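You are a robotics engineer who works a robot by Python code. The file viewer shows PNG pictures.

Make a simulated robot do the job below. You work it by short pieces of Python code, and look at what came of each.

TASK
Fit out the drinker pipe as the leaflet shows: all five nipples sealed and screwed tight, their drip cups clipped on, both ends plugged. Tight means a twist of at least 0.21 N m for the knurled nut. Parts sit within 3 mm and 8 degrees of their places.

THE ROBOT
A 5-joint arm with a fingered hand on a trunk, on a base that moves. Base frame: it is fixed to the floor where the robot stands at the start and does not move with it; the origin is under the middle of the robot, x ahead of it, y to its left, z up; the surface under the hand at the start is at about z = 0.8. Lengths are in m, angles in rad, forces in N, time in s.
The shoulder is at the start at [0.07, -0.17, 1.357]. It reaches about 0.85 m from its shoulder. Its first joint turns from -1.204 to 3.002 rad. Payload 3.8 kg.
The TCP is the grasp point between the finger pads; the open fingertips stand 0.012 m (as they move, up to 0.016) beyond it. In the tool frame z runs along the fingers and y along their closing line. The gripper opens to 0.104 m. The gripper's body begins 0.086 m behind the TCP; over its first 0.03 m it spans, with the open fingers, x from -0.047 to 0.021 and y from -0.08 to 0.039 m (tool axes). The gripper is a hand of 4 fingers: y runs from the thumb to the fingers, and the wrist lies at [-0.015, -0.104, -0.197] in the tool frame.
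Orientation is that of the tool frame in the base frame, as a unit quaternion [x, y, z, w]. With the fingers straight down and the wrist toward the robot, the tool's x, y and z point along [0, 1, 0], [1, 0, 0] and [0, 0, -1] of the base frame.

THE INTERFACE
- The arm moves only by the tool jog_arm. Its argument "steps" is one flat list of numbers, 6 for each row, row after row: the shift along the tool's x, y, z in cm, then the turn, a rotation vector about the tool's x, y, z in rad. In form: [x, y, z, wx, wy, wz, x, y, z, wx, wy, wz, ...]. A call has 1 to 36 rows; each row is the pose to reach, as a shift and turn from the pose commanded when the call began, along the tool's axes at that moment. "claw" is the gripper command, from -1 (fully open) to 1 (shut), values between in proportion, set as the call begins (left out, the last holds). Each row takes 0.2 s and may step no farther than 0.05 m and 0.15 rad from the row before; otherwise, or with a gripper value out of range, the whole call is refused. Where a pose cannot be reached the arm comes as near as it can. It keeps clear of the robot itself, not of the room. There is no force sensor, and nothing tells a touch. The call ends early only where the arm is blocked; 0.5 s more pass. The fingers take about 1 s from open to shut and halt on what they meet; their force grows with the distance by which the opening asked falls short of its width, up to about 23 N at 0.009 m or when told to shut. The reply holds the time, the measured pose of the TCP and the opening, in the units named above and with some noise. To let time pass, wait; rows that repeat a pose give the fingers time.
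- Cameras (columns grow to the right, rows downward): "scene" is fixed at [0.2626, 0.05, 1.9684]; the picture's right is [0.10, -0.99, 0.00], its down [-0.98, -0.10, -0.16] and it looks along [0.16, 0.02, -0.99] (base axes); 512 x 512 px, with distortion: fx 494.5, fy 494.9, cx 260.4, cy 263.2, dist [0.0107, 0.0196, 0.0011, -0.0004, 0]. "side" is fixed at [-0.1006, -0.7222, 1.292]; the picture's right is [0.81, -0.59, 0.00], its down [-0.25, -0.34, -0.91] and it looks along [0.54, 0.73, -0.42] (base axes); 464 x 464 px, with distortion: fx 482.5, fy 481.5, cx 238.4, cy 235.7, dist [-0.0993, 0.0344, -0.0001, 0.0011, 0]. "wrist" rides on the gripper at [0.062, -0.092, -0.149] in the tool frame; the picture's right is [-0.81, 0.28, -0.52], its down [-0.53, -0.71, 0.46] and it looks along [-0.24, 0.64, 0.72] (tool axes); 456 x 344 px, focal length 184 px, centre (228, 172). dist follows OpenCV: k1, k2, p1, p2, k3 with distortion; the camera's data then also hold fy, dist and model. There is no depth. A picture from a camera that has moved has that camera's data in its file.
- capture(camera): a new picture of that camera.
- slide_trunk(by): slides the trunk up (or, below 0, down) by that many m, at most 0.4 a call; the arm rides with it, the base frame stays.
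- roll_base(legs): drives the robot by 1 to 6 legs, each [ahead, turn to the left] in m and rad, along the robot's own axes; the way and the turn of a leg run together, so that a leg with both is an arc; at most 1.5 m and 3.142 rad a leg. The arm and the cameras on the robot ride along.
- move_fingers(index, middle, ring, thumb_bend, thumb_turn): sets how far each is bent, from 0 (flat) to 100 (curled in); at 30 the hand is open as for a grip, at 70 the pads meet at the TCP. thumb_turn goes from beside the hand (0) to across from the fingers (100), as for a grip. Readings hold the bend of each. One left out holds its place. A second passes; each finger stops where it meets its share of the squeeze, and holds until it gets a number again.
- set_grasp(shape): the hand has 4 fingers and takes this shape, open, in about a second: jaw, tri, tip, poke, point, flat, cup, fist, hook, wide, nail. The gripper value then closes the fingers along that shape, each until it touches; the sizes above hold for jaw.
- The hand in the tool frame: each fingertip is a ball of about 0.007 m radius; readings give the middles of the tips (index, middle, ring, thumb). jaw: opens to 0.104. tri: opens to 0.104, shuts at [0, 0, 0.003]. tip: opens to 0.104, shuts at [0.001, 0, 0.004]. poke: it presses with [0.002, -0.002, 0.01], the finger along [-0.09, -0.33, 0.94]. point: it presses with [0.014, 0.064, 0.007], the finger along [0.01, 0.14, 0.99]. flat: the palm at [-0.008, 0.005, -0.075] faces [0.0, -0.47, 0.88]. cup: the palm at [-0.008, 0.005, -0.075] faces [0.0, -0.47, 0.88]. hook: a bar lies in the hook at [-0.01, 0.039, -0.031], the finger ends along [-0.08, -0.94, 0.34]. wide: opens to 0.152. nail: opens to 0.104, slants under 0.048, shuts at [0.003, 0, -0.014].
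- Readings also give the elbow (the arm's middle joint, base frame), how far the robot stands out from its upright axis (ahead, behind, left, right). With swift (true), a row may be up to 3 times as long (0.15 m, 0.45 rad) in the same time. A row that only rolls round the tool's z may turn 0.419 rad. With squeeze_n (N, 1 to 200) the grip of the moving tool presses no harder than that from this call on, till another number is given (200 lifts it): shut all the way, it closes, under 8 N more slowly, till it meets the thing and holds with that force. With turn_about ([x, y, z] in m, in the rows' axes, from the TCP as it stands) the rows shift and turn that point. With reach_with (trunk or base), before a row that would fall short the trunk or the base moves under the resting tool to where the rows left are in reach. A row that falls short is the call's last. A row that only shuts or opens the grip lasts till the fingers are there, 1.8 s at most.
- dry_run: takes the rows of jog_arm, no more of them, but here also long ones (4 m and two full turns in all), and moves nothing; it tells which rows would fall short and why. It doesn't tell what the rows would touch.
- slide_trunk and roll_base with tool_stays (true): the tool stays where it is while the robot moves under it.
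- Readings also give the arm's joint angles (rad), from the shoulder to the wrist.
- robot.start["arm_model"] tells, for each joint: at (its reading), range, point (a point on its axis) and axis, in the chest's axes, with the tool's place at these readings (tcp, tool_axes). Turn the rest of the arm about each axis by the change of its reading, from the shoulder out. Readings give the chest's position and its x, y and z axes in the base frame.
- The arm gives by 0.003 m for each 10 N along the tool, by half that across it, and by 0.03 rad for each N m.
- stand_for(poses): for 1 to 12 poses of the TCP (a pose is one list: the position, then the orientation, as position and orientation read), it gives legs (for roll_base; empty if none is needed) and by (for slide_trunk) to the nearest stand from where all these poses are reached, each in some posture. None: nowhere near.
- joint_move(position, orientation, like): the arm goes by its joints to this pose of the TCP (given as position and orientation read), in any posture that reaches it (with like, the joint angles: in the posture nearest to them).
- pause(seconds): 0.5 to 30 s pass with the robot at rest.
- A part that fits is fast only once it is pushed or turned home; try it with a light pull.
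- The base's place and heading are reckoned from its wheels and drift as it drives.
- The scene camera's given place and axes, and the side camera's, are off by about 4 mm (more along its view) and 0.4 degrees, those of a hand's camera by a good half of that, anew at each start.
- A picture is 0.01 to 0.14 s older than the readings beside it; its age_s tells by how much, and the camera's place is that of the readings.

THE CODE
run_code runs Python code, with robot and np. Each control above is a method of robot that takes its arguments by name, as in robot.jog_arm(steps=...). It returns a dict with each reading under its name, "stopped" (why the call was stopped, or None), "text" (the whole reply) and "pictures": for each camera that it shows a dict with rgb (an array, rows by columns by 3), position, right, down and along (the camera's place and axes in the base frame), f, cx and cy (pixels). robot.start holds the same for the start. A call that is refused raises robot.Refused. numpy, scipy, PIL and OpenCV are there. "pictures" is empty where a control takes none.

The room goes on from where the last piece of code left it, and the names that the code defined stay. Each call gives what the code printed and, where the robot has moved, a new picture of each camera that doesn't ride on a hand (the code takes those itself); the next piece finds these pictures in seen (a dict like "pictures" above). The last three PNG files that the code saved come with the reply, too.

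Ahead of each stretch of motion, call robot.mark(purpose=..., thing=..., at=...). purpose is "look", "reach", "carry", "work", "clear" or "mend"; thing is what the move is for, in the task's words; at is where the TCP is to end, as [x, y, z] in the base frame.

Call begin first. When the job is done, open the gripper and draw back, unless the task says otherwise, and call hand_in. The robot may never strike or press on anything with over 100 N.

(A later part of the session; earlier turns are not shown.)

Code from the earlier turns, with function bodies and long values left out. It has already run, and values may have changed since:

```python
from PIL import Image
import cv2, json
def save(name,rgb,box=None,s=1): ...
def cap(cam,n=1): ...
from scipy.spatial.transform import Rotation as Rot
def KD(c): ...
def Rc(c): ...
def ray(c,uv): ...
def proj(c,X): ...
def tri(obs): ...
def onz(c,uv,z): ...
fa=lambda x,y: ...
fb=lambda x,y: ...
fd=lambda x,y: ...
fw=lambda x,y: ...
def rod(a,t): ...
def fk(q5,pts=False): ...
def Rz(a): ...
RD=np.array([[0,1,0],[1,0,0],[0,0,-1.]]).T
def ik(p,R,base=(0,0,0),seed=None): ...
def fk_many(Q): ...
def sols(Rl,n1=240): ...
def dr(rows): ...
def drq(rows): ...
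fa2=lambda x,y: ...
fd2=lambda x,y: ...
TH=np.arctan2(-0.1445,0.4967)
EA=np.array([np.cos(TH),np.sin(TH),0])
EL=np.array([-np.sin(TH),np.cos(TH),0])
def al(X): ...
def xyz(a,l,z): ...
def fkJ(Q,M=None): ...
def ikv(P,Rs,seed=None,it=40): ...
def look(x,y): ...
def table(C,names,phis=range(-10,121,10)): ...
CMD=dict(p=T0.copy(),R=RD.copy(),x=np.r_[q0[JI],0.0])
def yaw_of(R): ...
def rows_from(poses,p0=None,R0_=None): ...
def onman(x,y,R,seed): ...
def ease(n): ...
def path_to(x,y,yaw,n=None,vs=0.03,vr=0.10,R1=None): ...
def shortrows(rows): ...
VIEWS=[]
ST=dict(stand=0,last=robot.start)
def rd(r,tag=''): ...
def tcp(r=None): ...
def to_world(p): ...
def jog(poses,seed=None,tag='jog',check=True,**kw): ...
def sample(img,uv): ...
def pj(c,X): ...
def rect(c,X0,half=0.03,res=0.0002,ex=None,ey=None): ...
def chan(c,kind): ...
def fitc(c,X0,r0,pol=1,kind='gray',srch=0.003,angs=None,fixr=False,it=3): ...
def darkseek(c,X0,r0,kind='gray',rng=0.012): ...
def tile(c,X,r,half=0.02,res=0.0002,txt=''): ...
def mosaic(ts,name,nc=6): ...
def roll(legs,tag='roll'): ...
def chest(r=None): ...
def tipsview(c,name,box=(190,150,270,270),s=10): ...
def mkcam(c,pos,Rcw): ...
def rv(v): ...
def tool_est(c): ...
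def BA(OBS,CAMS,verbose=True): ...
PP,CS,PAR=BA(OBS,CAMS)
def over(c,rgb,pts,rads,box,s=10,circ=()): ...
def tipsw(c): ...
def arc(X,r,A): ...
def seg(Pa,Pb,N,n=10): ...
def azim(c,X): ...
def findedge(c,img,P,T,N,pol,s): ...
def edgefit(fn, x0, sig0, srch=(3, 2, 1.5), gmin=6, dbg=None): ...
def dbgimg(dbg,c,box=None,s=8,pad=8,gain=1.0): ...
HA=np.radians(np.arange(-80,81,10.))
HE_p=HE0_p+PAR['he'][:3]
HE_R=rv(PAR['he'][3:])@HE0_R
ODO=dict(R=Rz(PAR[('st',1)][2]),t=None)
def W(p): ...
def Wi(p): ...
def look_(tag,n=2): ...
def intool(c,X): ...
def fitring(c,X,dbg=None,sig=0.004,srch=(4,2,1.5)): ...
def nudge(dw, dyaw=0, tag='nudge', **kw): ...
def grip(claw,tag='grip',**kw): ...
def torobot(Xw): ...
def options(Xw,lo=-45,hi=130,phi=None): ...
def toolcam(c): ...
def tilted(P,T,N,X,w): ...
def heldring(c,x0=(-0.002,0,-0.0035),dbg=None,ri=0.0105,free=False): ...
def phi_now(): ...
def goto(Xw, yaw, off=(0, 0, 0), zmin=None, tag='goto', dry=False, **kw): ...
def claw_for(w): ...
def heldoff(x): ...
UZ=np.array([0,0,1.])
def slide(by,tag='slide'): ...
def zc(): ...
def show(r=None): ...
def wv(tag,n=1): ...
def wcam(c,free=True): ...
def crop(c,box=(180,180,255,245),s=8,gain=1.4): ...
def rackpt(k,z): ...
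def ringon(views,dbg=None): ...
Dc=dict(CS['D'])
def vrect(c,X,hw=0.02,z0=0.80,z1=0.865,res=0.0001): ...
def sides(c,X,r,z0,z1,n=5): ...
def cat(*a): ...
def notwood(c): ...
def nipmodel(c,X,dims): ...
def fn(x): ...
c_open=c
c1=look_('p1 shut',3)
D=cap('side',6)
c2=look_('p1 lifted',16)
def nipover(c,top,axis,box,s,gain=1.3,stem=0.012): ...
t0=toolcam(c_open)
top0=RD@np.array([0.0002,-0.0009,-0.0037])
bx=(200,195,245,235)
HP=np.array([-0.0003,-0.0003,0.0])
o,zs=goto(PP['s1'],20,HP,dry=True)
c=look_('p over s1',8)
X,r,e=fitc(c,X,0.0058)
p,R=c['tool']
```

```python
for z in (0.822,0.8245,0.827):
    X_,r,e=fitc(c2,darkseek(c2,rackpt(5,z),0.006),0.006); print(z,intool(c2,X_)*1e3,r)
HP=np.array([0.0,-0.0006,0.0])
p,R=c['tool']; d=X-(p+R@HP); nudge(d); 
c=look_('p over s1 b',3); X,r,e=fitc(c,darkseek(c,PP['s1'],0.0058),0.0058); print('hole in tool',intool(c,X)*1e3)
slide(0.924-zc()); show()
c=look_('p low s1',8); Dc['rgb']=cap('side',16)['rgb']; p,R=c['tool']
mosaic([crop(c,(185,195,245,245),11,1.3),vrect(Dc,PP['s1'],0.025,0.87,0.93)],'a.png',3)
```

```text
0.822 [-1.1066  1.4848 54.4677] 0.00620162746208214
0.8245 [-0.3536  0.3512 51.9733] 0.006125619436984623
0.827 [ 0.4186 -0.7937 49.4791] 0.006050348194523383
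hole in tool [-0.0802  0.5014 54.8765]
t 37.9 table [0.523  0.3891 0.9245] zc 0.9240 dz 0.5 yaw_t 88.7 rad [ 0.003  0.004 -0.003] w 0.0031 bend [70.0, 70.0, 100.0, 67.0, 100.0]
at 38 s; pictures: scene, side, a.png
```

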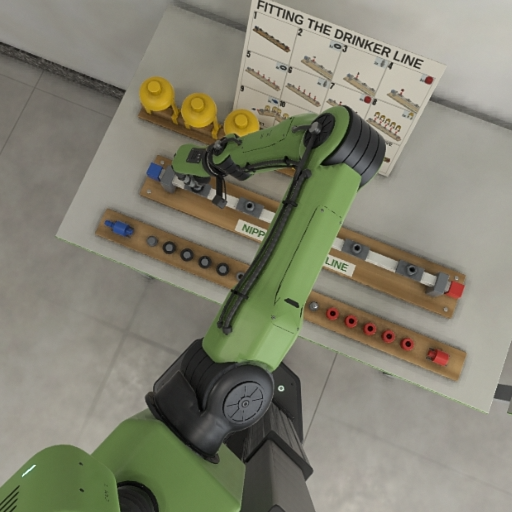

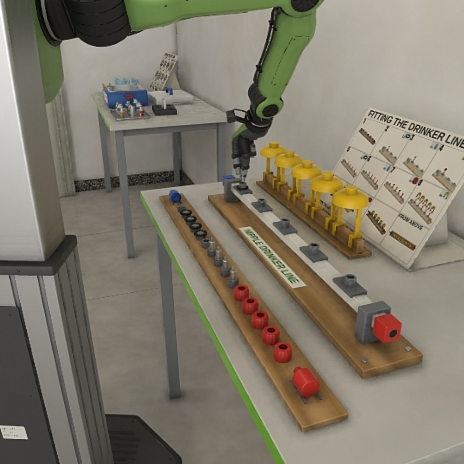

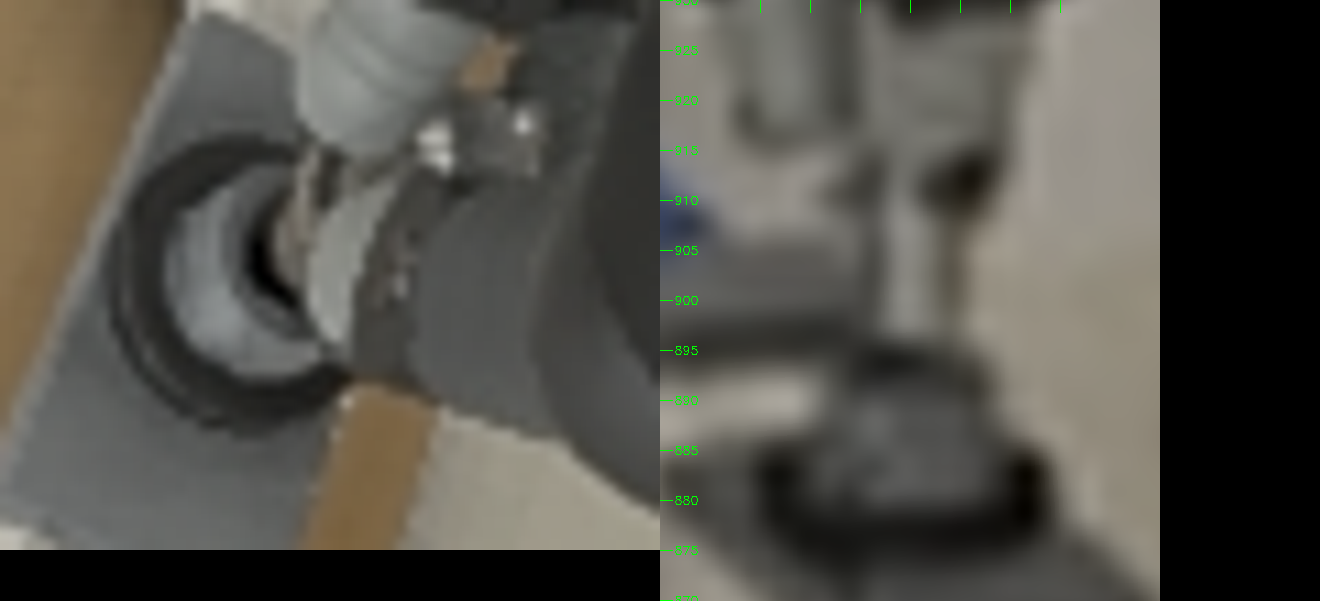

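```python
p,R=c['tool']; g=chan(c,'gray'); X0=p+R@np.array([0,0,0]); X0[2]=0.8928; az=azim(c,X0)
A1=np.radians(np.arange(-70,51,10.)); A2=np.radians(np.arange(-80,81,10.))
def fn(x):
    X=X0+[x[0],x[1],0]
    return [(c,g,*arc(X,0.0058,az+A1),1),(c,g,*arc(np.r_[X[:2],0.8826],0.0095,az+A2),-1)]
dbg=[];x_,sd,q=edgefit(fn,[0,0],[.002,.002],dbg=dbg,srch=(2,1.2,1)); Xh=X0+[x_[0],x_[1],0]; print('hole in tool',intool(c,Xh)*1e3,sd*1e3,q)
i1=dbgimg(dbg,c,(190,200,235,240),14,gain=1.4)
im=nipover(toolcam(c),RD@np.array([0.0,-0.0006,-0.0037]),UZ,(190,200,235,240),14,stem=0.0113)
mosaic([i1,im],'a.png')
```

```text
hole in tool [ 0.0293 -0.3692 31.3264] [0.1226 0.125 ] (28, 30, 0.15)
at 38 s; pictures: a.png
```

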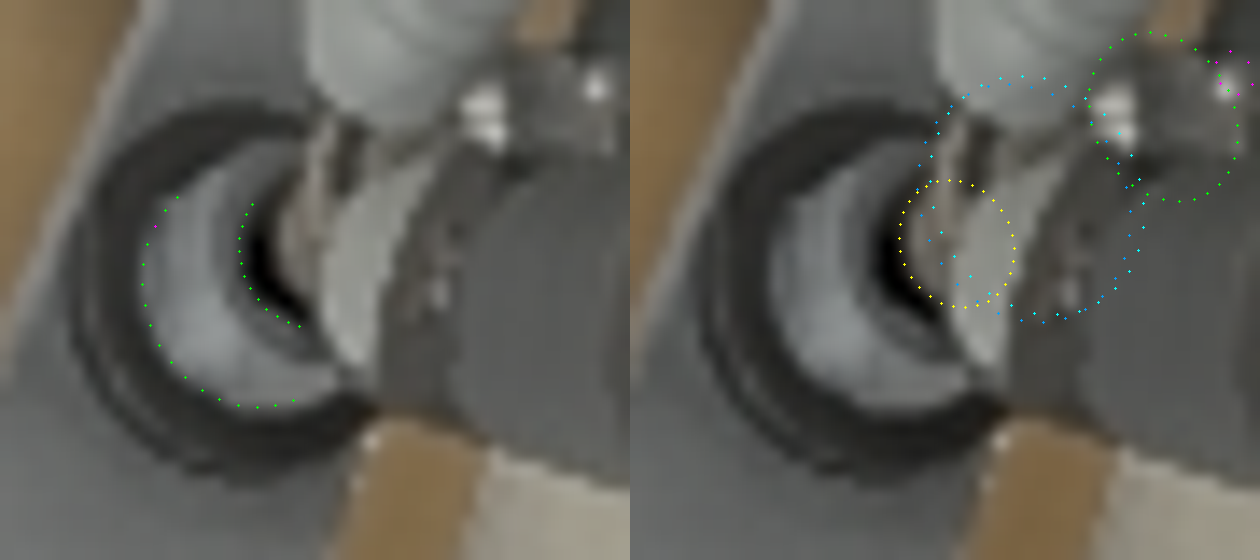

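```python
slide(0.9060-zc()); show(); print(ST['last']['fingertips'])
c1=look_('p in s1',4)
mosaic([nipover(toolcam(c1),RD@np.array([0.0,-0.0006,-0.0037]),UZ,(190,195,245,240),12,stem=0.0113),vrect(dict(Dc,rgb=cap('side',8)['rgb']),PP['s1'],0.025,0.87,0.93)],'a.png')
```

```text
t 38.8 table [0.5223 0.3876 0.9059] zc 0.9060 dz -0.1 yaw_t 88.7 rad [ 0.004  0.002 -0.003] w 0.0034 bend [70.0, 70.0, 100.0, 67.0, 100.0]
[[0.0097, 0.0039, 0.0044], [-0.0092, 0.0064, 0.0028], [-0.0251, -0.0048, -0.063], [0.0011, -0.0115, 0.0034]]
at 39 s; pictures: scene, side, a.png
```

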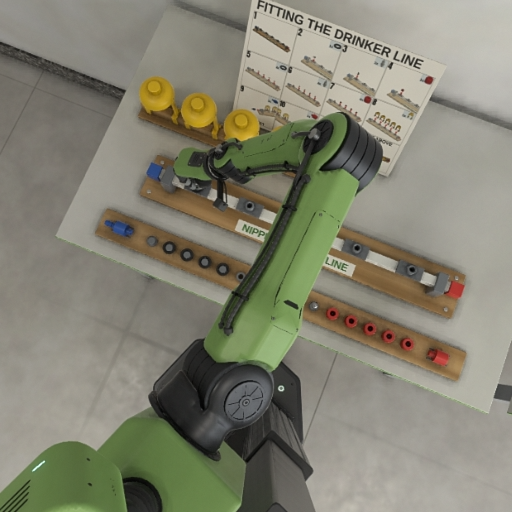

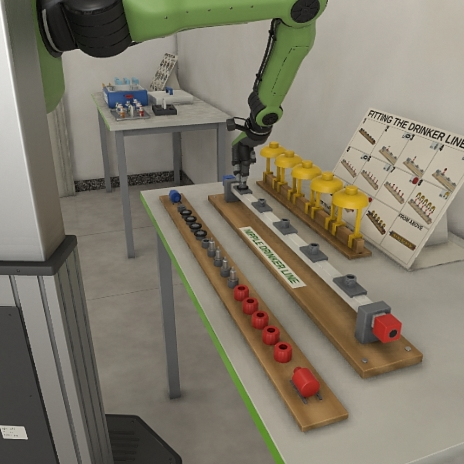

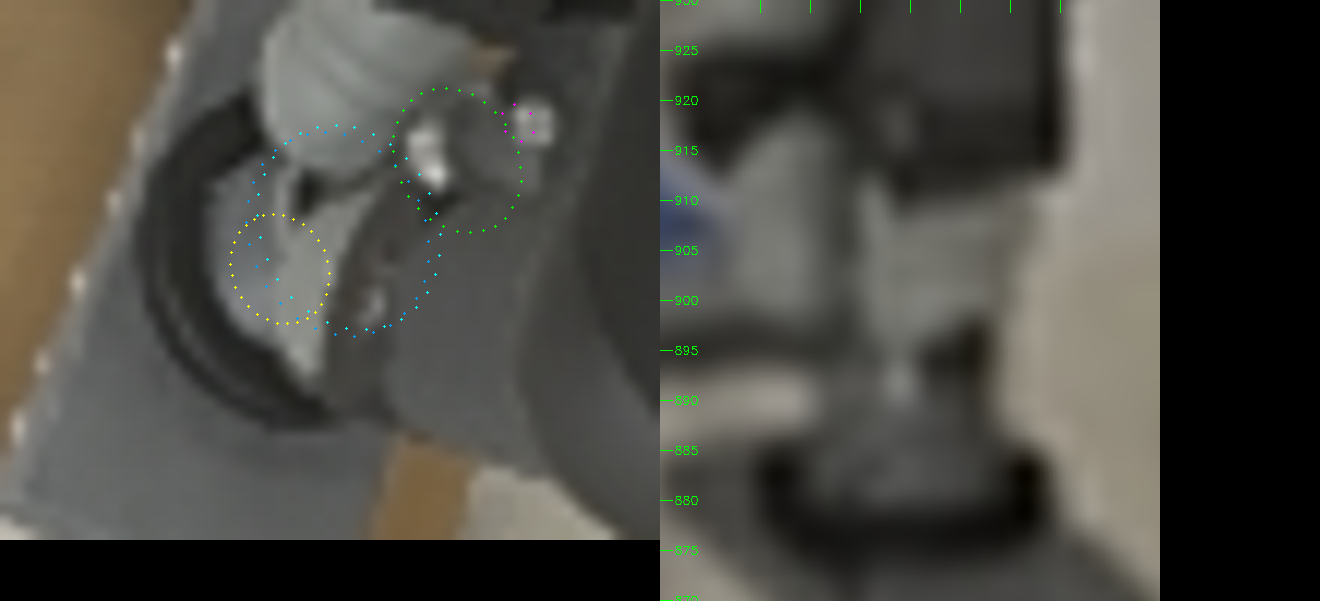

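```python
robot.mark(purpose='clear',thing='nipple 1',at=[float(v) for v in tcp()[0]+[0,0,0.09]])
grip(claw_for(0.044)); c=look_('p1 released',4); i1=crop(c,(185,190,250,245),9)
slide(0.085); show(); c2=look_('after nipple 1',4)
mosaic([i1,crop(c2,(160,200,225,255),9),vrect(dict(Dc,rgb=cap('side',8)['rgb']),PP['s1'],0.025,0.87,0.93)],'a.png')
yaws=np.arange(-45,121,2.5);Rs_=Rot.from_euler('z',yaws[:,None],degrees=True).as_matrix()@RD
def strokeinfo(x,y,tilt=1.5,dz=0.0015,mar=0.04):
    P=np.tile([x,y,0.],(len(yaws),1)); X,m=ikv(P,Rs_); h=X[:,5]
    S=np.array([(ikv(P,rv(v)@Rs_,seed=X)[0][:,5]-h)*2 for v in np.radians([[.5,0,0],[0,.5,0]])]).T
    capa=tilt*np.linalg.norm(S,axis=1)+dz; ok=m>mar; best=(0,0,0)
    for i in range(len(yaws)):
        j=i
        while j<len(yaws) and ok[j] and (h-capa)[i:j+1].max()<=(h+capa)[i:j+1].min(): j+=1
        if j-1-i>best[0]: best=(j-1-i,yaws[i],((h-capa)[i:j].max()+(h+capa)[i:j].min())/2)
    return best[1],best[1]+best[0]*2.5,best[2]
ysr=np.arange(-0.26,-0.49,-0.03); print('     ',ysr)
for x in np.arange(0.42,0.29,-0.015):
    print(f'{x:.3f}',' '.join('%4.0f..%3.0f %.2f|'%strokeinfo(x,y) for y in ysr))
```

```text
t 42.0 table [0.5242 0.3861 0.9902] zc 0.9910 dz -0.8 yaw_t 88.7 rad [ 0.002  0.004 -0.003] w 0.0437 bend [53.0, 53.0, 95.0, 52.0, 100.0]
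      [-0.26 -0.29 -0.32 -0.35 -0.38 -0.41 -0.44 -0.47]
0.420    2.. 42 0.31|   -2.. 48 0.33|   -8.. 45 0.35|  -12.. 40 0.37|  -15.. 32 0.38|  -18.. 25 0.39|  -20.. 15 0.40|   68.. 98 0.32|
0.405   -2.. 52 0.32|  -10.. 52 0.35|  -15.. 48 0.37|  -18.. 42 0.38|  -20.. 35 0.39|  -22.. 28 0.40|  -25.. 20 0.41|  -28.. 10 0.42|
0.390   -8.. 30 0.33|   78..120 0.33|   72..118 0.35|   70..108 0.37|    0.. 35 0.41|  -10.. 28 0.41|  -28.. 20 0.42|  -30.. 12 0.43|
0.375   85..120 0.32|   75..120 0.35|   70..112 0.37|   10.. 45 0.40|    5.. 38 0.42|   -2.. 30 0.43|  -10.. 22 0.43|  -30.. 15 0.44|
0.360   82..120 0.34|   72..118 0.37|   68..105 0.39|   12.. 45 0.42|    5.. 38 0.43|   -2.. 30 0.44|  -10.. 22 0.44|  -18.. 18 0.45|
0.345   80..120 0.36|   70..110 0.38|   18.. 55 0.41|   10.. 48 0.43|    2.. 38 0.44|   -5.. 30 0.45|  -12.. 22 0.45|  -18.. 18 0.46|
0.330   75..120 0.38|   25.. 68 0.40|   18.. 58 0.42|    8.. 48 0.44|   -2.. 38 0.45|  -10.. 30 0.46|  -15.. 22 0.46|  -20.. 18 0.47|
0.315   35.. 78 0.39|   25.. 70 0.41|   12.. 58 0.43|    2.. 48 0.45|   -8.. 38 0.46|  -15.. 30 0.47|  -20.. 22 0.48|  -25.. 15 0.48|
0.300   32.. 85 0.40|   22.. 72 0.42|    8.. 58 0.44|   -8.. 45 0.46|  -18.. 35 0.47|  -25.. 28 0.48|  -28.. 20 0.49|  -30.. 15 0.49|
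at 42 s; pictures: scene, side, a.png
```

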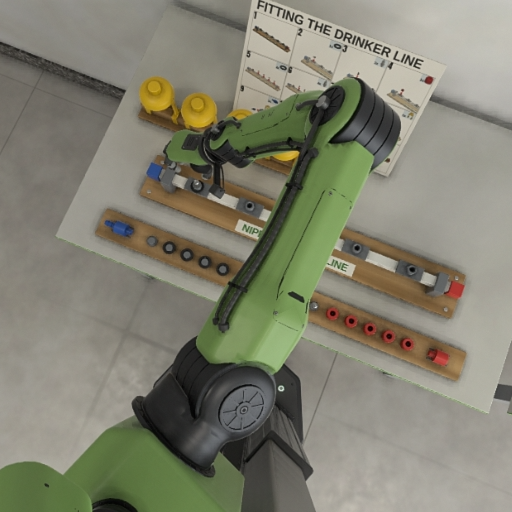

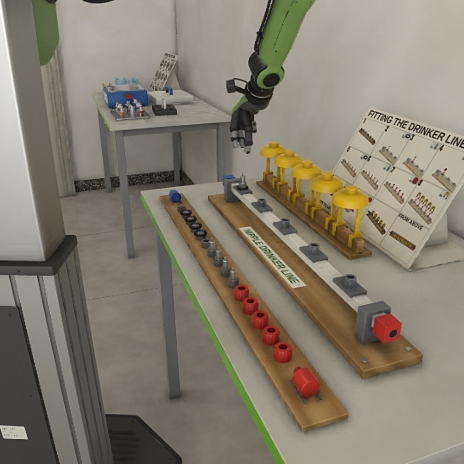

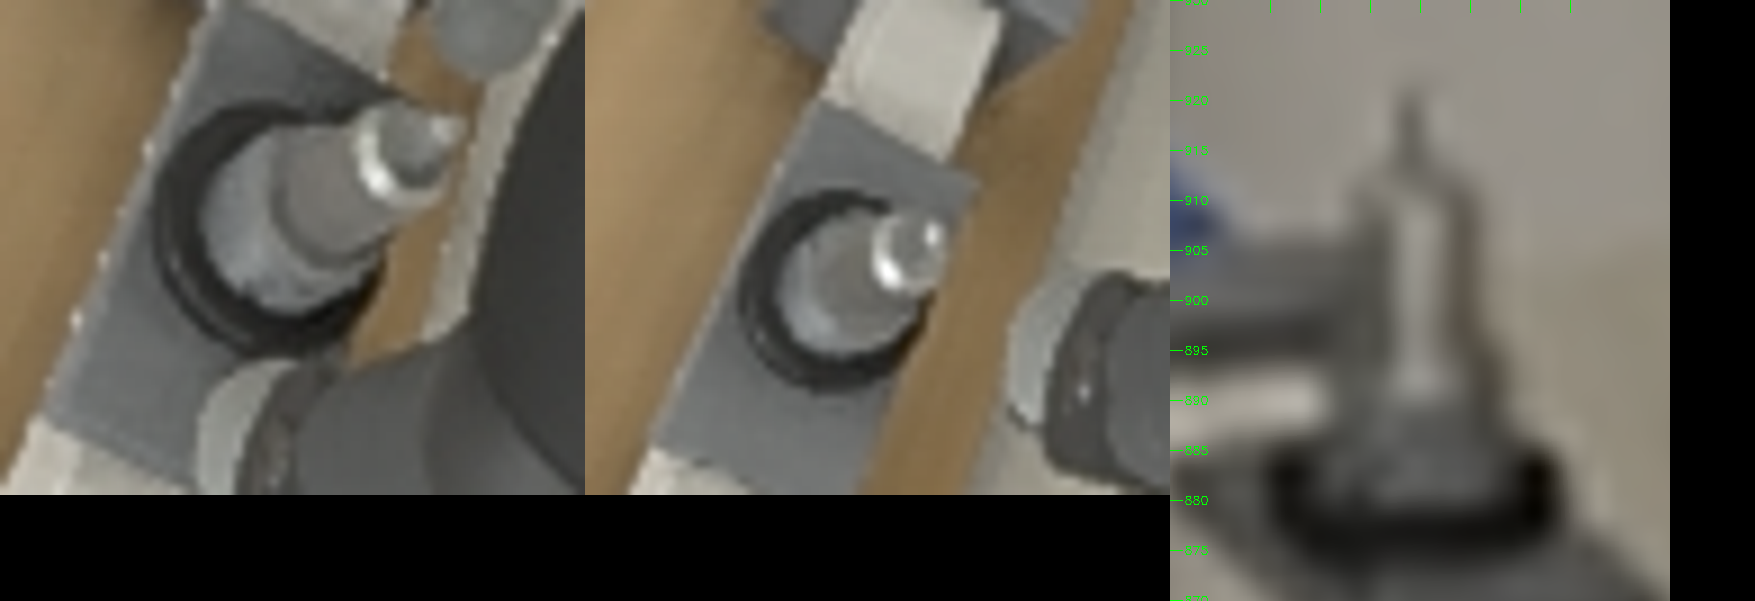

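```python
robot.mark(purpose='reach',thing='knurled nut 1',at=[float(v) for v in Wi(PP['n1'])])
options(PP['n1'],phi=np.radians(30)-phi_now())
roll([[0,np.radians(30)-phi_now()]])
goto(PP['n1'],10,zmin=0.875); show()
c=look_('over n1',4)
for k in ('n1','n2','n3'):
    X,r,e=fitc(c,darkseek(c,PP[k],0.0063,'R'),0.0063,1,'R'); print(k,(X-PP[k])*1e3,r,e)
mosaic([crop(c,(60,130,280,344),5,1.2)],'a.png')
```

```text
robot xy [ 0.2518 -0.3158] phi 30 -15:0.768 -10:0.527 -5:0.495 0:0.484 5:0.479 10:0.477 15:0.475 20:0.473 25:0.472 30:0.470 35:0.469
goto rows 8 margin 0.17 z min 0.905 end 0.905
t 46.7 table [ 0.3733 -0.0065  0.9071] zc 0.9060 dz 1.1 yaw_t 40.0 rad [0.003 0.006 0.003] w 0.0437 bend [53.0, 53.0, 95.0, 52.0, 100.0]
n1 [-4.7651 -1.4953  0.    ] 0.0063475636987727286 0.09028834544913719
n2 [-4.8453 -1.1436  0.    ] 0.006411395886633349 0.09194453526742136
n3 [-5.1196 -0.8473  0.    ] 0.006470082499606391 0.08977527026737894
at 47 s; pictures: scene, side, a.png
```

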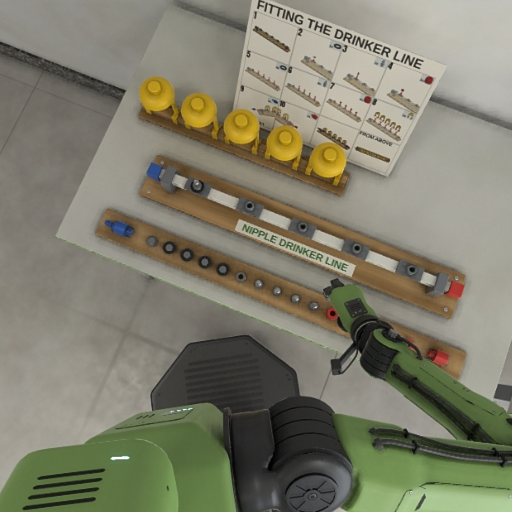

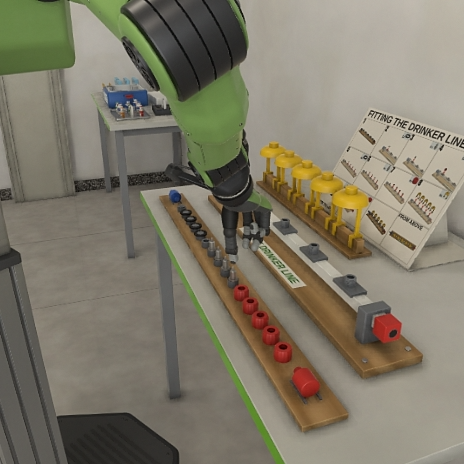

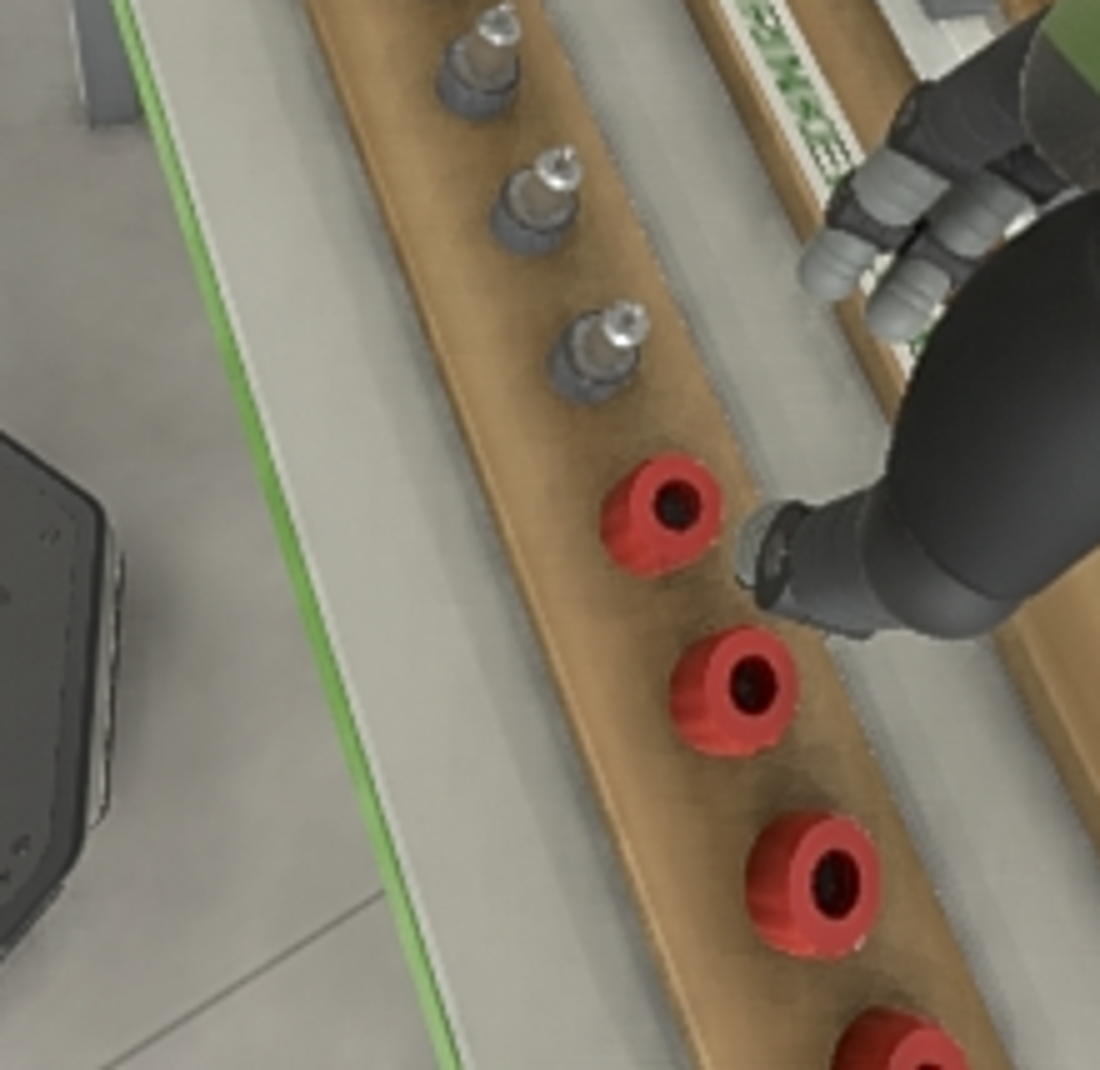

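```python
FULL=np.radians(np.arange(0,360,15.))
def handmask(uv):
    x,y=uv[:,0],uv[:,1]
    poly=np.array([[456,100],[268,118],[212,165],[212,200],[228,200],[232,215],[200,222],[200,258],[250,268],[280,240],[360,300],[380,344],[456,344]],np.float32)
    return np.array([cv2.pointPolygonTest(poly,(float(a),float(b)),False)<0 for a,b in zip(x,y)],float)
STATE={**{f'r{i}':'rack' for i in range(1,6)},**{f'p{i}':'rack' for i in range(1,6)},**{f'n{i}':'rack' for i in range(1,6)},**{f's{i}':0 for i in range(1,6)}}
STATE['r1']='gone';STATE['p1']='gone';STATE['s1']=2
def features(c,skip=()):
    g=chan(c,'gray');Rr=chan(c,'R'); out=[]
    def add(img,m,pol,key):
        if key in skip: return
        P=m[0]; d=(P.mean(0)-c['position']); 
        if d@c['along']<0.05 or np.linalg.norm(d)>0.48: return
        uv=pj(c,P); keep=handmask(uv)*(uv[:,0]>4)*(uv[:,0]<452)*(uv[:,1]>4)*(uv[:,1]<340)
        if keep.sum()>=0.4*len(keep): out.append((img,m,pol,keep,key))
    for i in range(1,6):
        if STATE[f'r{i}']=='rack': add(g,arc(PP[f'g{i}'],0.0085,FULL),-1,f'g{i}')
        if STATE[f'p{i}']=='rack': add(g,arc(rackpt(4+i,0.845),0.00595,FULL),-1,f'p{i}')
        else: add(g,arc(rackpt(4+i,0.8268),0.0060,FULL),1,f'p{i}')
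        if STATE[f'n{i}']=='rack': add(Rr,arc(PP[f'n{i}'],0.0064,FULL),1,f'n{i}')
        X=PP[f's{i}']
        if STATE[f's{i}']<2: add(g,arc(X,0.00575,FULL),1,f's{i}')
        if STATE[f's{i}']<4:
            C_=np.r_[X[:2],0]; P=lambda a,l,z:C_+a*EA+l*EL+z*UZ; v=c['position']-X; hl,hw,zt,zb=0.0292,0.0161,0.878,0.873
            for sg in (1,-1):
                z=0.8745 if sg*(v@EL)>hl else zt
                add(g,seg(P(-.008,sg*hl,z),P(.008,sg*hl,z),sg*EL,5),1,f'e{i}')
    return out
def locate(c,skip=(),dbg=None,sxy=0.004,upd=True,srch=(5,2.5,1.5,1.2),verbose=True):
    fs=features(c,skip); p,R=c['tool']
    def cam(x):
        Rn=rv(x[3:])@R; pn=p+x[:3]; d=mkcam(c,pn+Rn@HE_p,Rn@HE_R); d['tool']=(pn,Rn); return d
    def fn(x):
        d=cam(x); return [(d,img,*m,pol,keep) for img,m,pol,keep,key in fs]
    x,sd,q=edgefit(fn,np.zeros(6),[sxy,sxy,.0009,.0015,.0015,.006],dbg=dbg,srch=srch)
    if verbose: print('locate',np.round(x*1e3,1),'+-',np.round(sd*1e3,1),q,sorted({f[4] for f in fs}))
    if upd:
        Rn=Rz(x[5]); ODO['R']=Rn@ODO['R']; ODO['t']=Rn@(ODO['t']-p)+p+np.r_[x[:2],0]; ODO['t'][2]=0
    return cam(x)
dbg=[]; c=locate(c,dbg=dbg); i1=dbgimg(dbg,c,s=4)
GRIP_N=np.array([0.0005,0.0,0.0035])
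X,r,e=fitc(c,PP['n1'],0.0064,1,'R'); p,R=c['tool']; print((X-PP['n1'])*1e3,p[2],zc())
d=np.r_[X[:2],0.8235]-(p+R@GRIP_N); print(d*1e3)
dz=nudge(d); slide(d[2]-dz); show()
c=locate(look_('n1 down',3),upd=False); X,r,e=fitc(c,PP['n1'],0.0064,1,'R'); print('nut top in tool',intool(c,X)*1e3)
mosaic([i1,crop(c)],'a.png')
```

```text
locate [ 4.   2.   1.2 -4.6 -3.5  4.3] +- [0.1 0.1 0.1 0.5 0.8 0.4] (293, 332, 0.1) ['e2', 'e3', 'g3', 'g4', 'g5', 'n1', 'n2', 'n3', 'p1', 'p2', 'p3', 'p4', 'p5', 's2', 's3']
[0.0225 0.0382 0.    ] 0.9074770532870889 0.9060185300301329
[ -3.8273  -3.2391 -80.4762]
t 48.7 table [ 0.3734 -0.0083  0.824 ] zc 0.8255 dz -1.5 yaw_t 39.9 rad [ 0.002  0.004 -0.003] w 0.0437 bend [53.0, 53.0, 95.0, 52.0, 100.0]
locate [ 0.2  1.5  1.1 -0.1 -1.4  4.1] +- [0.1 0.1 0.1 0.6 0.6 0.5] (180, 260, 0.19) ['e2', 'e3', 'g5', 'n1', 'n3', 'p1', 'p2', 'p3', 'p4', 'p5', 's2', 's3']
nut top in tool [-0.6715 -0.0438 -5.8217]
at 49 s; pictures: scene, side, a.png
```

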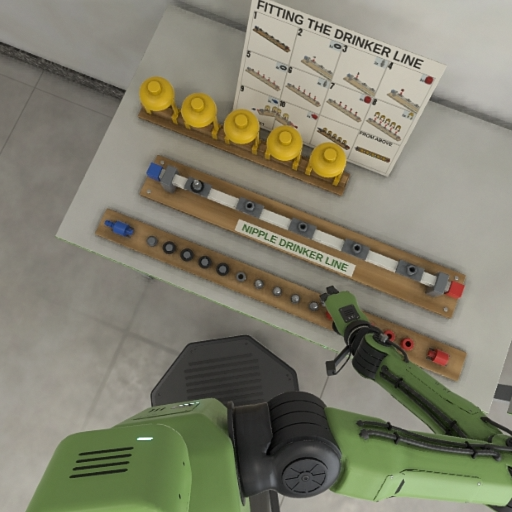

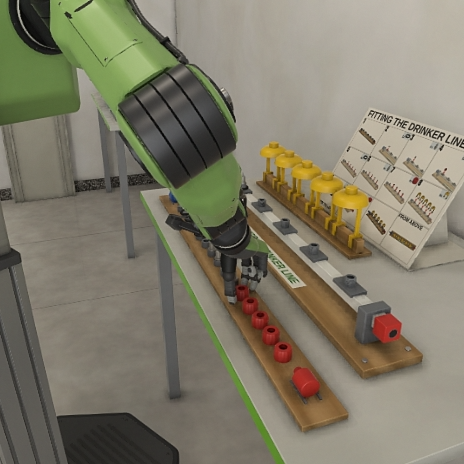

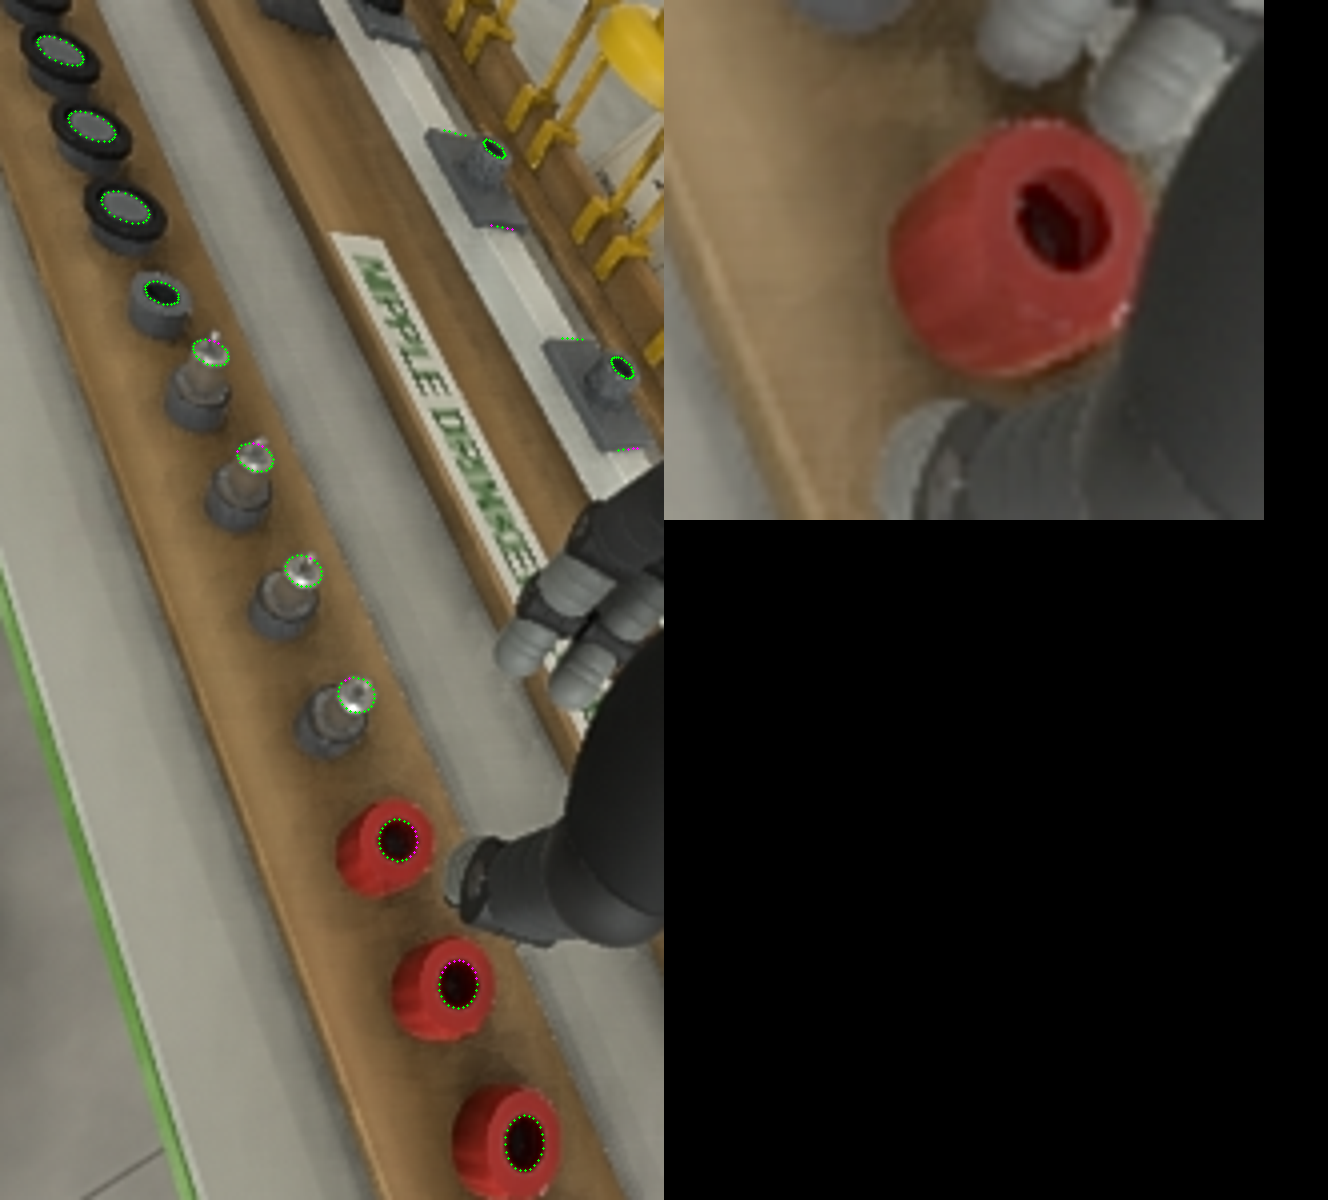

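```python
def nutmodel(c,X,dims,w=(0,0)):
    # X: centre of the top face
    ro,dt,db,rh=dims; az=azim(c,X); Z=lambda z:X+z*UZ
    o=cat(arc(Z(-dt),ro,az+np.pi+HA),arc(Z(-db),ro,az+HA),*sides(c,X,ro,X[2]-db,X[2]-dt,6))
    return tilted(*o,X-0.01*UZ,w),tilted(*arc(X,rh,az+np.radians(np.arange(-100,101,12.5))),X-0.01*UZ,w)
ch=locate(wcam([v for v in VIEWS if v['tag']=='over n1'][-1]),upd=False,verbose=False)
def fn(x):
    out=[]
    for cc,ks in ((ch,('n1','n2','n3')),(c,('n1','n3')),(CS['W1'],('n5',)),(CS['D'],('n5',))):
        for k in ks:
            o,h=nutmodel(cc,PP[k],x); out+=[(cc,chan(cc,'red'),*o,-1),(cc,chan(cc,'R'),*h,1)]
    return out
dbg=[];ND,sd,q=edgefit(fn,[0.0138,0.001,0.020,0.0064],[.001,.002,.002,.001],dbg=dbg); print(ND*1e3,sd*1e3,q)
i1=dbgimg(dbg,c,(195,185,250,235),10)
r=grip(claw_for(0.019),squeeze_n=8); show(); print(r['fingertips'])
def heldnut(c,x0=(0,0,0.0058),dbg=None,sz=0.0005,stilt=0.03):
    t=toolcam(c); rd_=chan(c,'red');Rr=chan(c,'R')
    def fn(x):
        o,h=nutmodel(t,x[:3],ND,x[3:5]); uv=pj(t,o[0])
        keep=(uv[:,0]<236.5-0.28*(uv[:,1]-210))*1.0
        return [(t,rd_,*o,-1,keep),(t,Rr,*h,1)]
    return edgefit(fn,[*x0,0,0],[.002,.002,sz,stilt,stilt],dbg=dbg,srch=(2.5,1.5,1.2),gmin=10)
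print('open',heldnut(c)[0]*1e3)
c1=look_('n1 shut',3); dbg=[]; x,sd,q=heldnut(c1,dbg=dbg); print('shut',x*1e3,sd*1e3,q); i2=dbgimg(dbg,c1,(195,185,250,235),10)
robot.mark(purpose='carry',thing='knurled nut 1',at=[float(v) for v in Wi(PP['s1'])+[0,0,0.015]])
slide(0.05); show(); print(ST['last']['fingertips'])
c2=look_('n1 lifted',3); dbg=[]; x,sd,q=heldnut(c2,dbg=dbg); print('lifted',x*1e3,sd*1e3,q); i3=dbgimg(dbg,c2,(175,185,250,245),10)
mosaic([i1,i2,i3],'a.png')
```

```text
[13.5869  1.9784 19.4347  6.3728] [0.0631 0.1767 0.1564 0.034 ] (369, 441, 0.2)
t 49.8 table [ 0.3736 -0.0086  0.8235] zc 0.8255 dz -2.0 yaw_t 39.9 rad [ 0.001  0.004 -0.003] w 0.0228 bend [63.0, 62.0, 98.0, 60.0, 100.0]
[[0.009, 0.0167, 0.0044], [-0.0089, 0.0178, 0.004], [-0.0249, -0.0078, -0.0601], [-0.0004, -0.0178, 0.0018]]
open [ -0.6199  -0.5317   6.4519 -12.4401   2.6194]
shut [  0.7319  -1.0403   6.2258 -15.6145  -2.2239] [ 0.3573  0.2016  0.4737 11.8513 15.3246] (40, 63, 0.13)
t 51.1 table [ 0.3745 -0.0089  0.8746] zc 0.8755 dz -0.9 yaw_t 40.1 rad [ 0.001  0.007 -0.   ] w 0.0229 bend [63.0, 62.0, 100.0, 60.0, 100.0]
[[0.0082, 0.0171, 0.004], [-0.0086, 0.0167, 0.0044], [-0.0251, -0.0051, -0.0649], [-0.0004, -0.0178, 0.0018]]
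lifted [  0.4146  -1.1341   6.1557 -14.8478  -0.5716] [ 0.3265  0.1827  0.4747 12.1024 16.6983] (32, 63, 0.17)
at 51 s; pictures: scene, side
```

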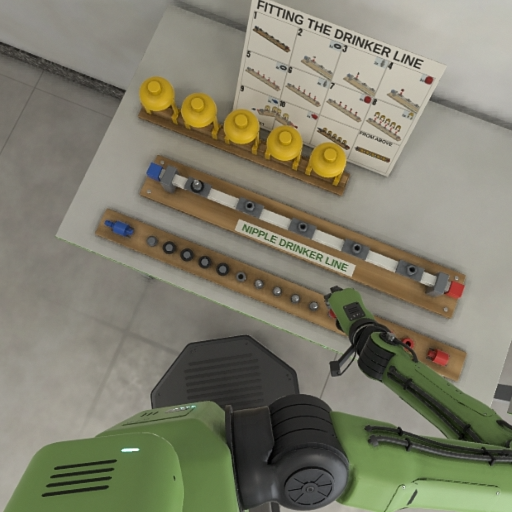

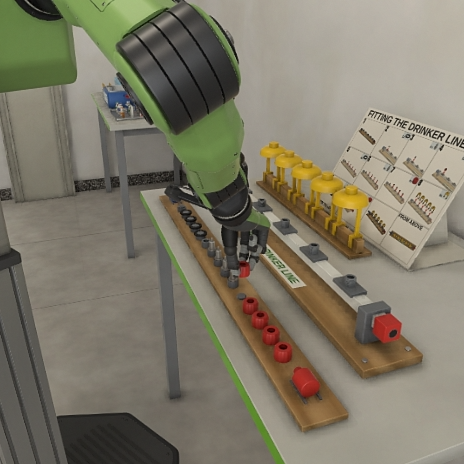

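```python
STATE['n1']='gone'
HN=np.array([x[1],x[0],0.0]); XN=x.copy()
def basexy():
    r=ST['last']; return W(np.r_[r['robot x, y, heading'][:2],0])
def heading(): return phi_now()+TH
def legs_for(Xw,xr,yr):
    v=(Xw-basexy())[:2]; rad=np.linalg.norm(v); xx=np.sqrt(rad**2-yr**2)
    hd=np.arctan2(v[1],v[0])-np.arctan2(yr,xx); return [[0,hd-heading()],[xx-xr,0]]
def goto_r(x,y,yaw,zmin=None,tag='goto',**kw):
    o,ms,sd=path_to(x,y,np.radians(yaw)); zs=[zc()+p[2]-CMD['p'][2] for p,R in o]
    print('goto rows',len(o),'margin %.2f'%min(ms),'z min %.3f end %.3f'%(min(zs),zs[-1]))
    if min(ms)<0.02 or (zmin and min(zs)<zmin): raise RuntimeError('bad path')
    return jog(o,sd,tag,**kw)
print(al(basexy()),np.degrees(phi_now())); lg=legs_for(PP['s1'],0.405,-0.335); print(lg)
o,ms,sd=path_to(0.405,-0.335,np.radians(45)); print(np.round([[*al(W(to_world(p)))[:2],zc()+p[2]-CMD['p'][2]] for p,R in o],3))
goto_r(0.405,-0.335,45)
roll(lg); show(); print(ST['last']['fingertips'])
c=look_('nut over s1',4); dbg=[]; c=locate(c,dbg=dbg); i1=dbgimg(dbg,c,(0,100,300,344),4)
dbg=[]; x,sd,q=heldnut(c,XN[:3],dbg=dbg); print('held',x*1e3,q)
mosaic([i1,dbgimg(dbg,c,(175,185,250,245),8)],'a.png')
```

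```text
[0.005  0.1411 0.    ] 29.897857527865206
[[0, np.float64(0.5462765309096971)], [np.float64(0.0623548244177759), 0]]
[[ 0.386 -0.003  0.886]
 [ 0.403  0.004  0.9  ]
 [ 0.424  0.013  0.913]
 [ 0.447  0.023  0.927]
 [ 0.469  0.033  0.941]
 [ 0.49   0.042  0.957]
 [ 0.507  0.049  0.972]
 [ 0.519  0.054  0.984]]
goto rows 8 margin 0.16 z min 0.886 end 0.984
t 56.1 table [0.5201 0.3916 0.9824] zc 0.9841 dz -1.7 yaw_t 106.4 rad [0.004 0.002 0.001] w 0.0228 bend [63.0, 62.0, 100.0, 60.0, 100.0]
[[0.0082, 0.0171, 0.004], [-0.0086, 0.0167, 0.0044], [-0.0251, -0.0051, -0.0649], [-0.0004, -0.0178, 0.0018]]
locate [-1.8 -0.1 -0.5 -0.2 -0.8 -2.8] +- [0.3 0.2 0.4 1.4 1.4 1. ] (81, 111, 0.2) ['e1', 'e2', 'g2', 'g3', 'g4', 'g5']
held [ 0.4589 -1.2004  6.4476  2.4607  0.5552] (36, 63, 0.21)
at 56 s; pictures: scene, side
```

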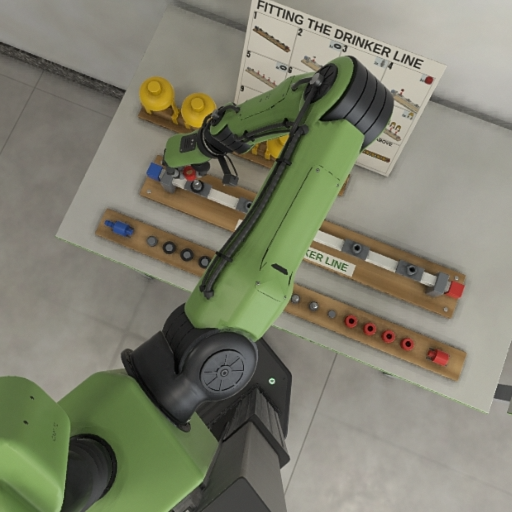

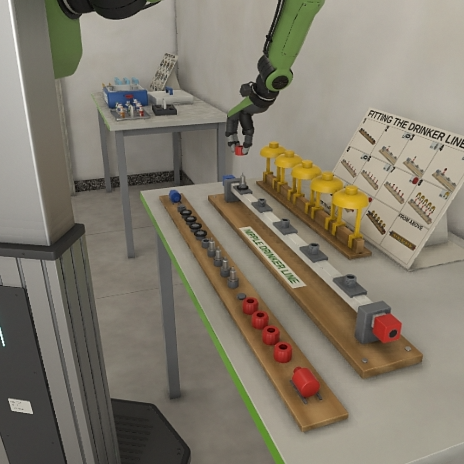

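```python
def mosaic(ts,name,nc=6,maxw=1800):
    rows=[]
    for i in range(0,len(ts),nc):
        r_=ts[i:i+nc]; h=max(t.shape[0] for t in r_); rows.append(np.hstack([np.pad(t,((0,h-t.shape[0]),(0,4),(0,0))) for t in r_]))
    w=max(r_.shape[1] for r_ in rows); M=np.vstack([np.pad(r_,((0,4),(0,w-r_.shape[1]),(0,0))) for r_ in rows])
    im=Image.fromarray(M); s=min(1,maxw/max(im.size))
    if s<1: im=im.resize((int(im.width*s),int(im.height*s)),Image.LANCZOS)
    im.save(name)
def fitnip(c,X0,dbg=None,srch=(2.5,1.5,1.2)):
    # nipple standing in a saddle: top disc and the boss's foot inside the ring
    g=chan(c,'gray'); az=azim(c,X0)
    def fn(x):
        X=np.r_[X0[:2]+x[:2],0]; m=arc(X+[x[2],x[3],0.911],0.00595,FULL); b=arc(X+[0,0,0.8826],0.0095,az+HA)
        return [(c,g,*m,0,handmask(pj(c,m[0]))),(c,g,*b,-1,handmask(pj(c,b[0])))]
    x,sd,q=edgefit(fn,[0,0,0,0],[.002,.002,.0004,.0004],dbg=dbg,srch=srch,gmin=5)
    return np.r_[X0[:2]+x[:2],0.8928],np.r_[X0[:2]+x[:2]+x[2:],0.911],q
dbg=[]; Xb,Xt,q=fitnip(c,PP['s1'],dbg); print((Xb-PP['s1'])*1e3,(Xt-PP['s1'])*1e3,q,intool(c,Xb)*1e3); i1=dbgimg(dbg,c,s=10,pad=14)
HN=np.array([x[1],x[0],0.0]); p,R=c['tool']; d=0.5*(Xb+Xt)-(p+R@HN); print(d*1e3)
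nudge(d); slide(0.958-zc()); show()
c=locate(look_('nut over s1 b',4)); dbg=[]; Xb,Xt,q=fitnip(c,PP['s1'],dbg); print((Xb-PP['s1'])*1e3,(Xt-PP['s1'])*1e3,q,'in tool',intool(c,Xb)*1e3,intool(c,Xt)*1e3,'z',c['tool'][0][2]); i2=dbgimg(dbg,c,(175,185,250,250),9)
x,sd,q=heldnut(c,XN[:3]); print('held',x*1e3,q)
mosaic([i1,i2],'a.png')
```

```text
[ 0.4486 -0.1712  0.0116] [ 0.8075 -0.3604 18.2116] (29, 41, 0.09) [-5.5328 -3.3271 90.3635]
[  4.0443  -3.8961 -81.2841]
t 57.8 table [0.5218 0.3864 0.9583] zc 0.9580 dz 0.3 yaw_t 106.3 rad [0.003 0.003 0.001] w 0.0228 bend [63.0, 62.0, 100.0, 60.0, 100.0]
locate [ 0.5  0.2  1.  -1.1  0.  -0.2] +- [0.3 0.2 0.4 1.3 1.5 1. ] (74, 111, 0.24) ['e1', 'e2', 'g2', 'g3', 'g4', 'g5']
[ 0.903  -0.2882  0.0116] [ 1.1748 -0.3937 18.2116] (24, 41, 0.09) in tool [-3.2896  1.7207 66.2314] [-3.4881  1.5948 48.0306] z 0.9590459994701118
held [ 0.1737 -1.2074  6.5115 -9.2928 13.7959] (38, 63, 0.18)
at 58 s; pictures: scene, side, a.png
```

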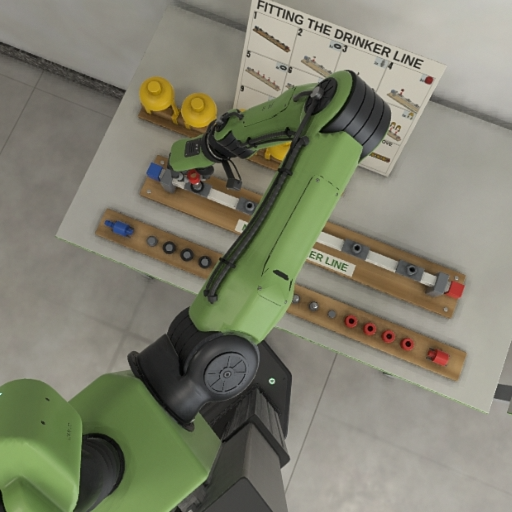

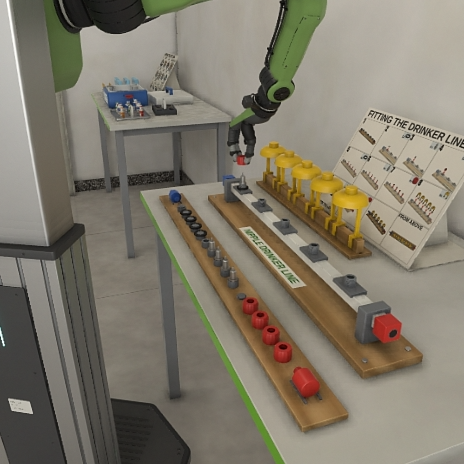

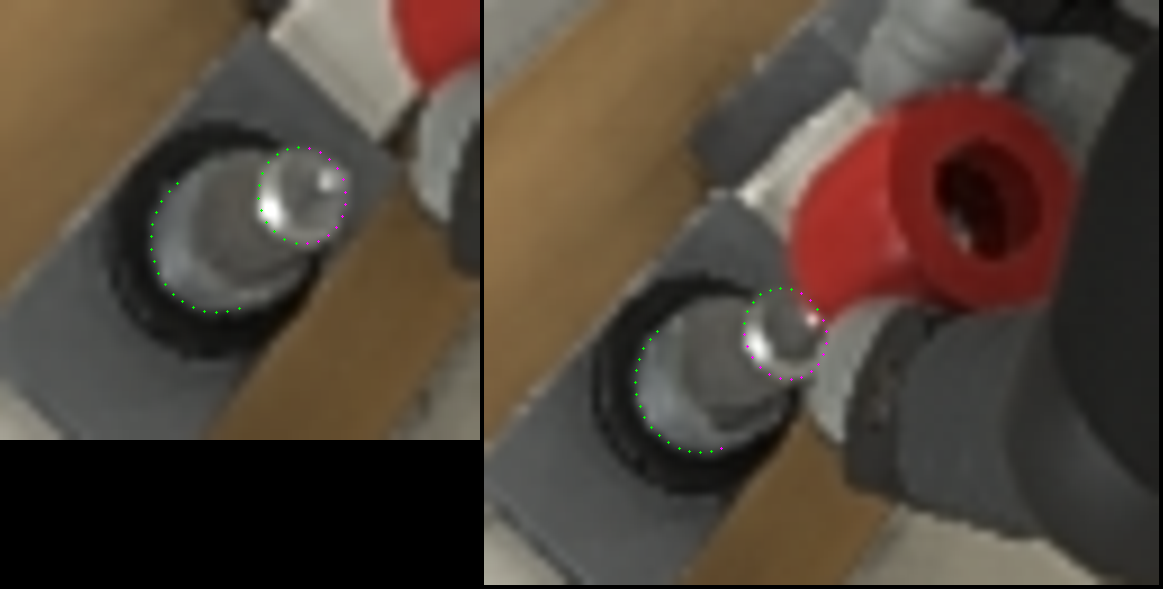

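```python
for tag in ('after ring 1','p over s1','p over s1 b','ring released'):
    cc=wcam([v for v in VIEWS if v['tag']==tag][-1]); p_,R_=cc['tool']
    Xh,r,e=fitc(cc,darkseek(cc,np.r_[p_[:2],0.8928],0.0058),0.0058); g=chan(cc,'gray'); az=azim(cc,Xh)
    def fn(x):
        b=arc(np.r_[Xh[:2],x[1]],x[0],az+HA); return [(cc,g,*b,-1,handmask(pj(cc,b[0])))]
    print(tag,edgefit(fn,[0.0095,0.8826],[.001,.002],srch=(2,1.5,1.2)))
    def fn(x):
        b=arc(np.r_[Xh[:2]+x[:2],0.8826],0.0095,az+HA); return [(cc,g,*b,-1,handmask(pj(cc,b[0])))]
    x_=edgefit(fn,[0,0],[.002,.002],srch=(2,1.5,1.2))[0]; print('   foot offset in tool',R_.T@np.r_[x_,0]*1e3)
print('s1 by locate',intool(c,PP['s1'])*1e3)
Dc['rgb']=cap('side',12)['rgb']
mosaic([rect(c,np.r_[Xb[:2],0.8826],0.03,0.0001),vrect(Dc,PP['s1'],0.025,0.875,0.975)],'a.png')
```

```text
after ring 1 (array([0.0095, 0.8827]), array([0.0002, 0.0008]), (17, 17, 0.1))
   foot offset in tool [0.1256 0.0964 0.0002]
p over s1 (array([0.0099, 0.8836]), array([0.0002, 0.0008]), (12, 17, 0.2))
   foot offset in tool [-0.164   0.0235 -0.0007]
p over s1 b (array([0.01  , 0.8834]), array([0.0003, 0.0007]), (11, 17, 0.15))
   foot offset in tool [0.5873 0.0188 0.0023]
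ring released (array([0.0101, 0.8834]), array([0.0004, 0.0007]), (8, 17, 0.13))
   foot offset in tool [0.4407 0.5364 0.0008]
s1 by locate [-2.3869  2.0096 66.2463]
at 58 s; pictures: a.png
```

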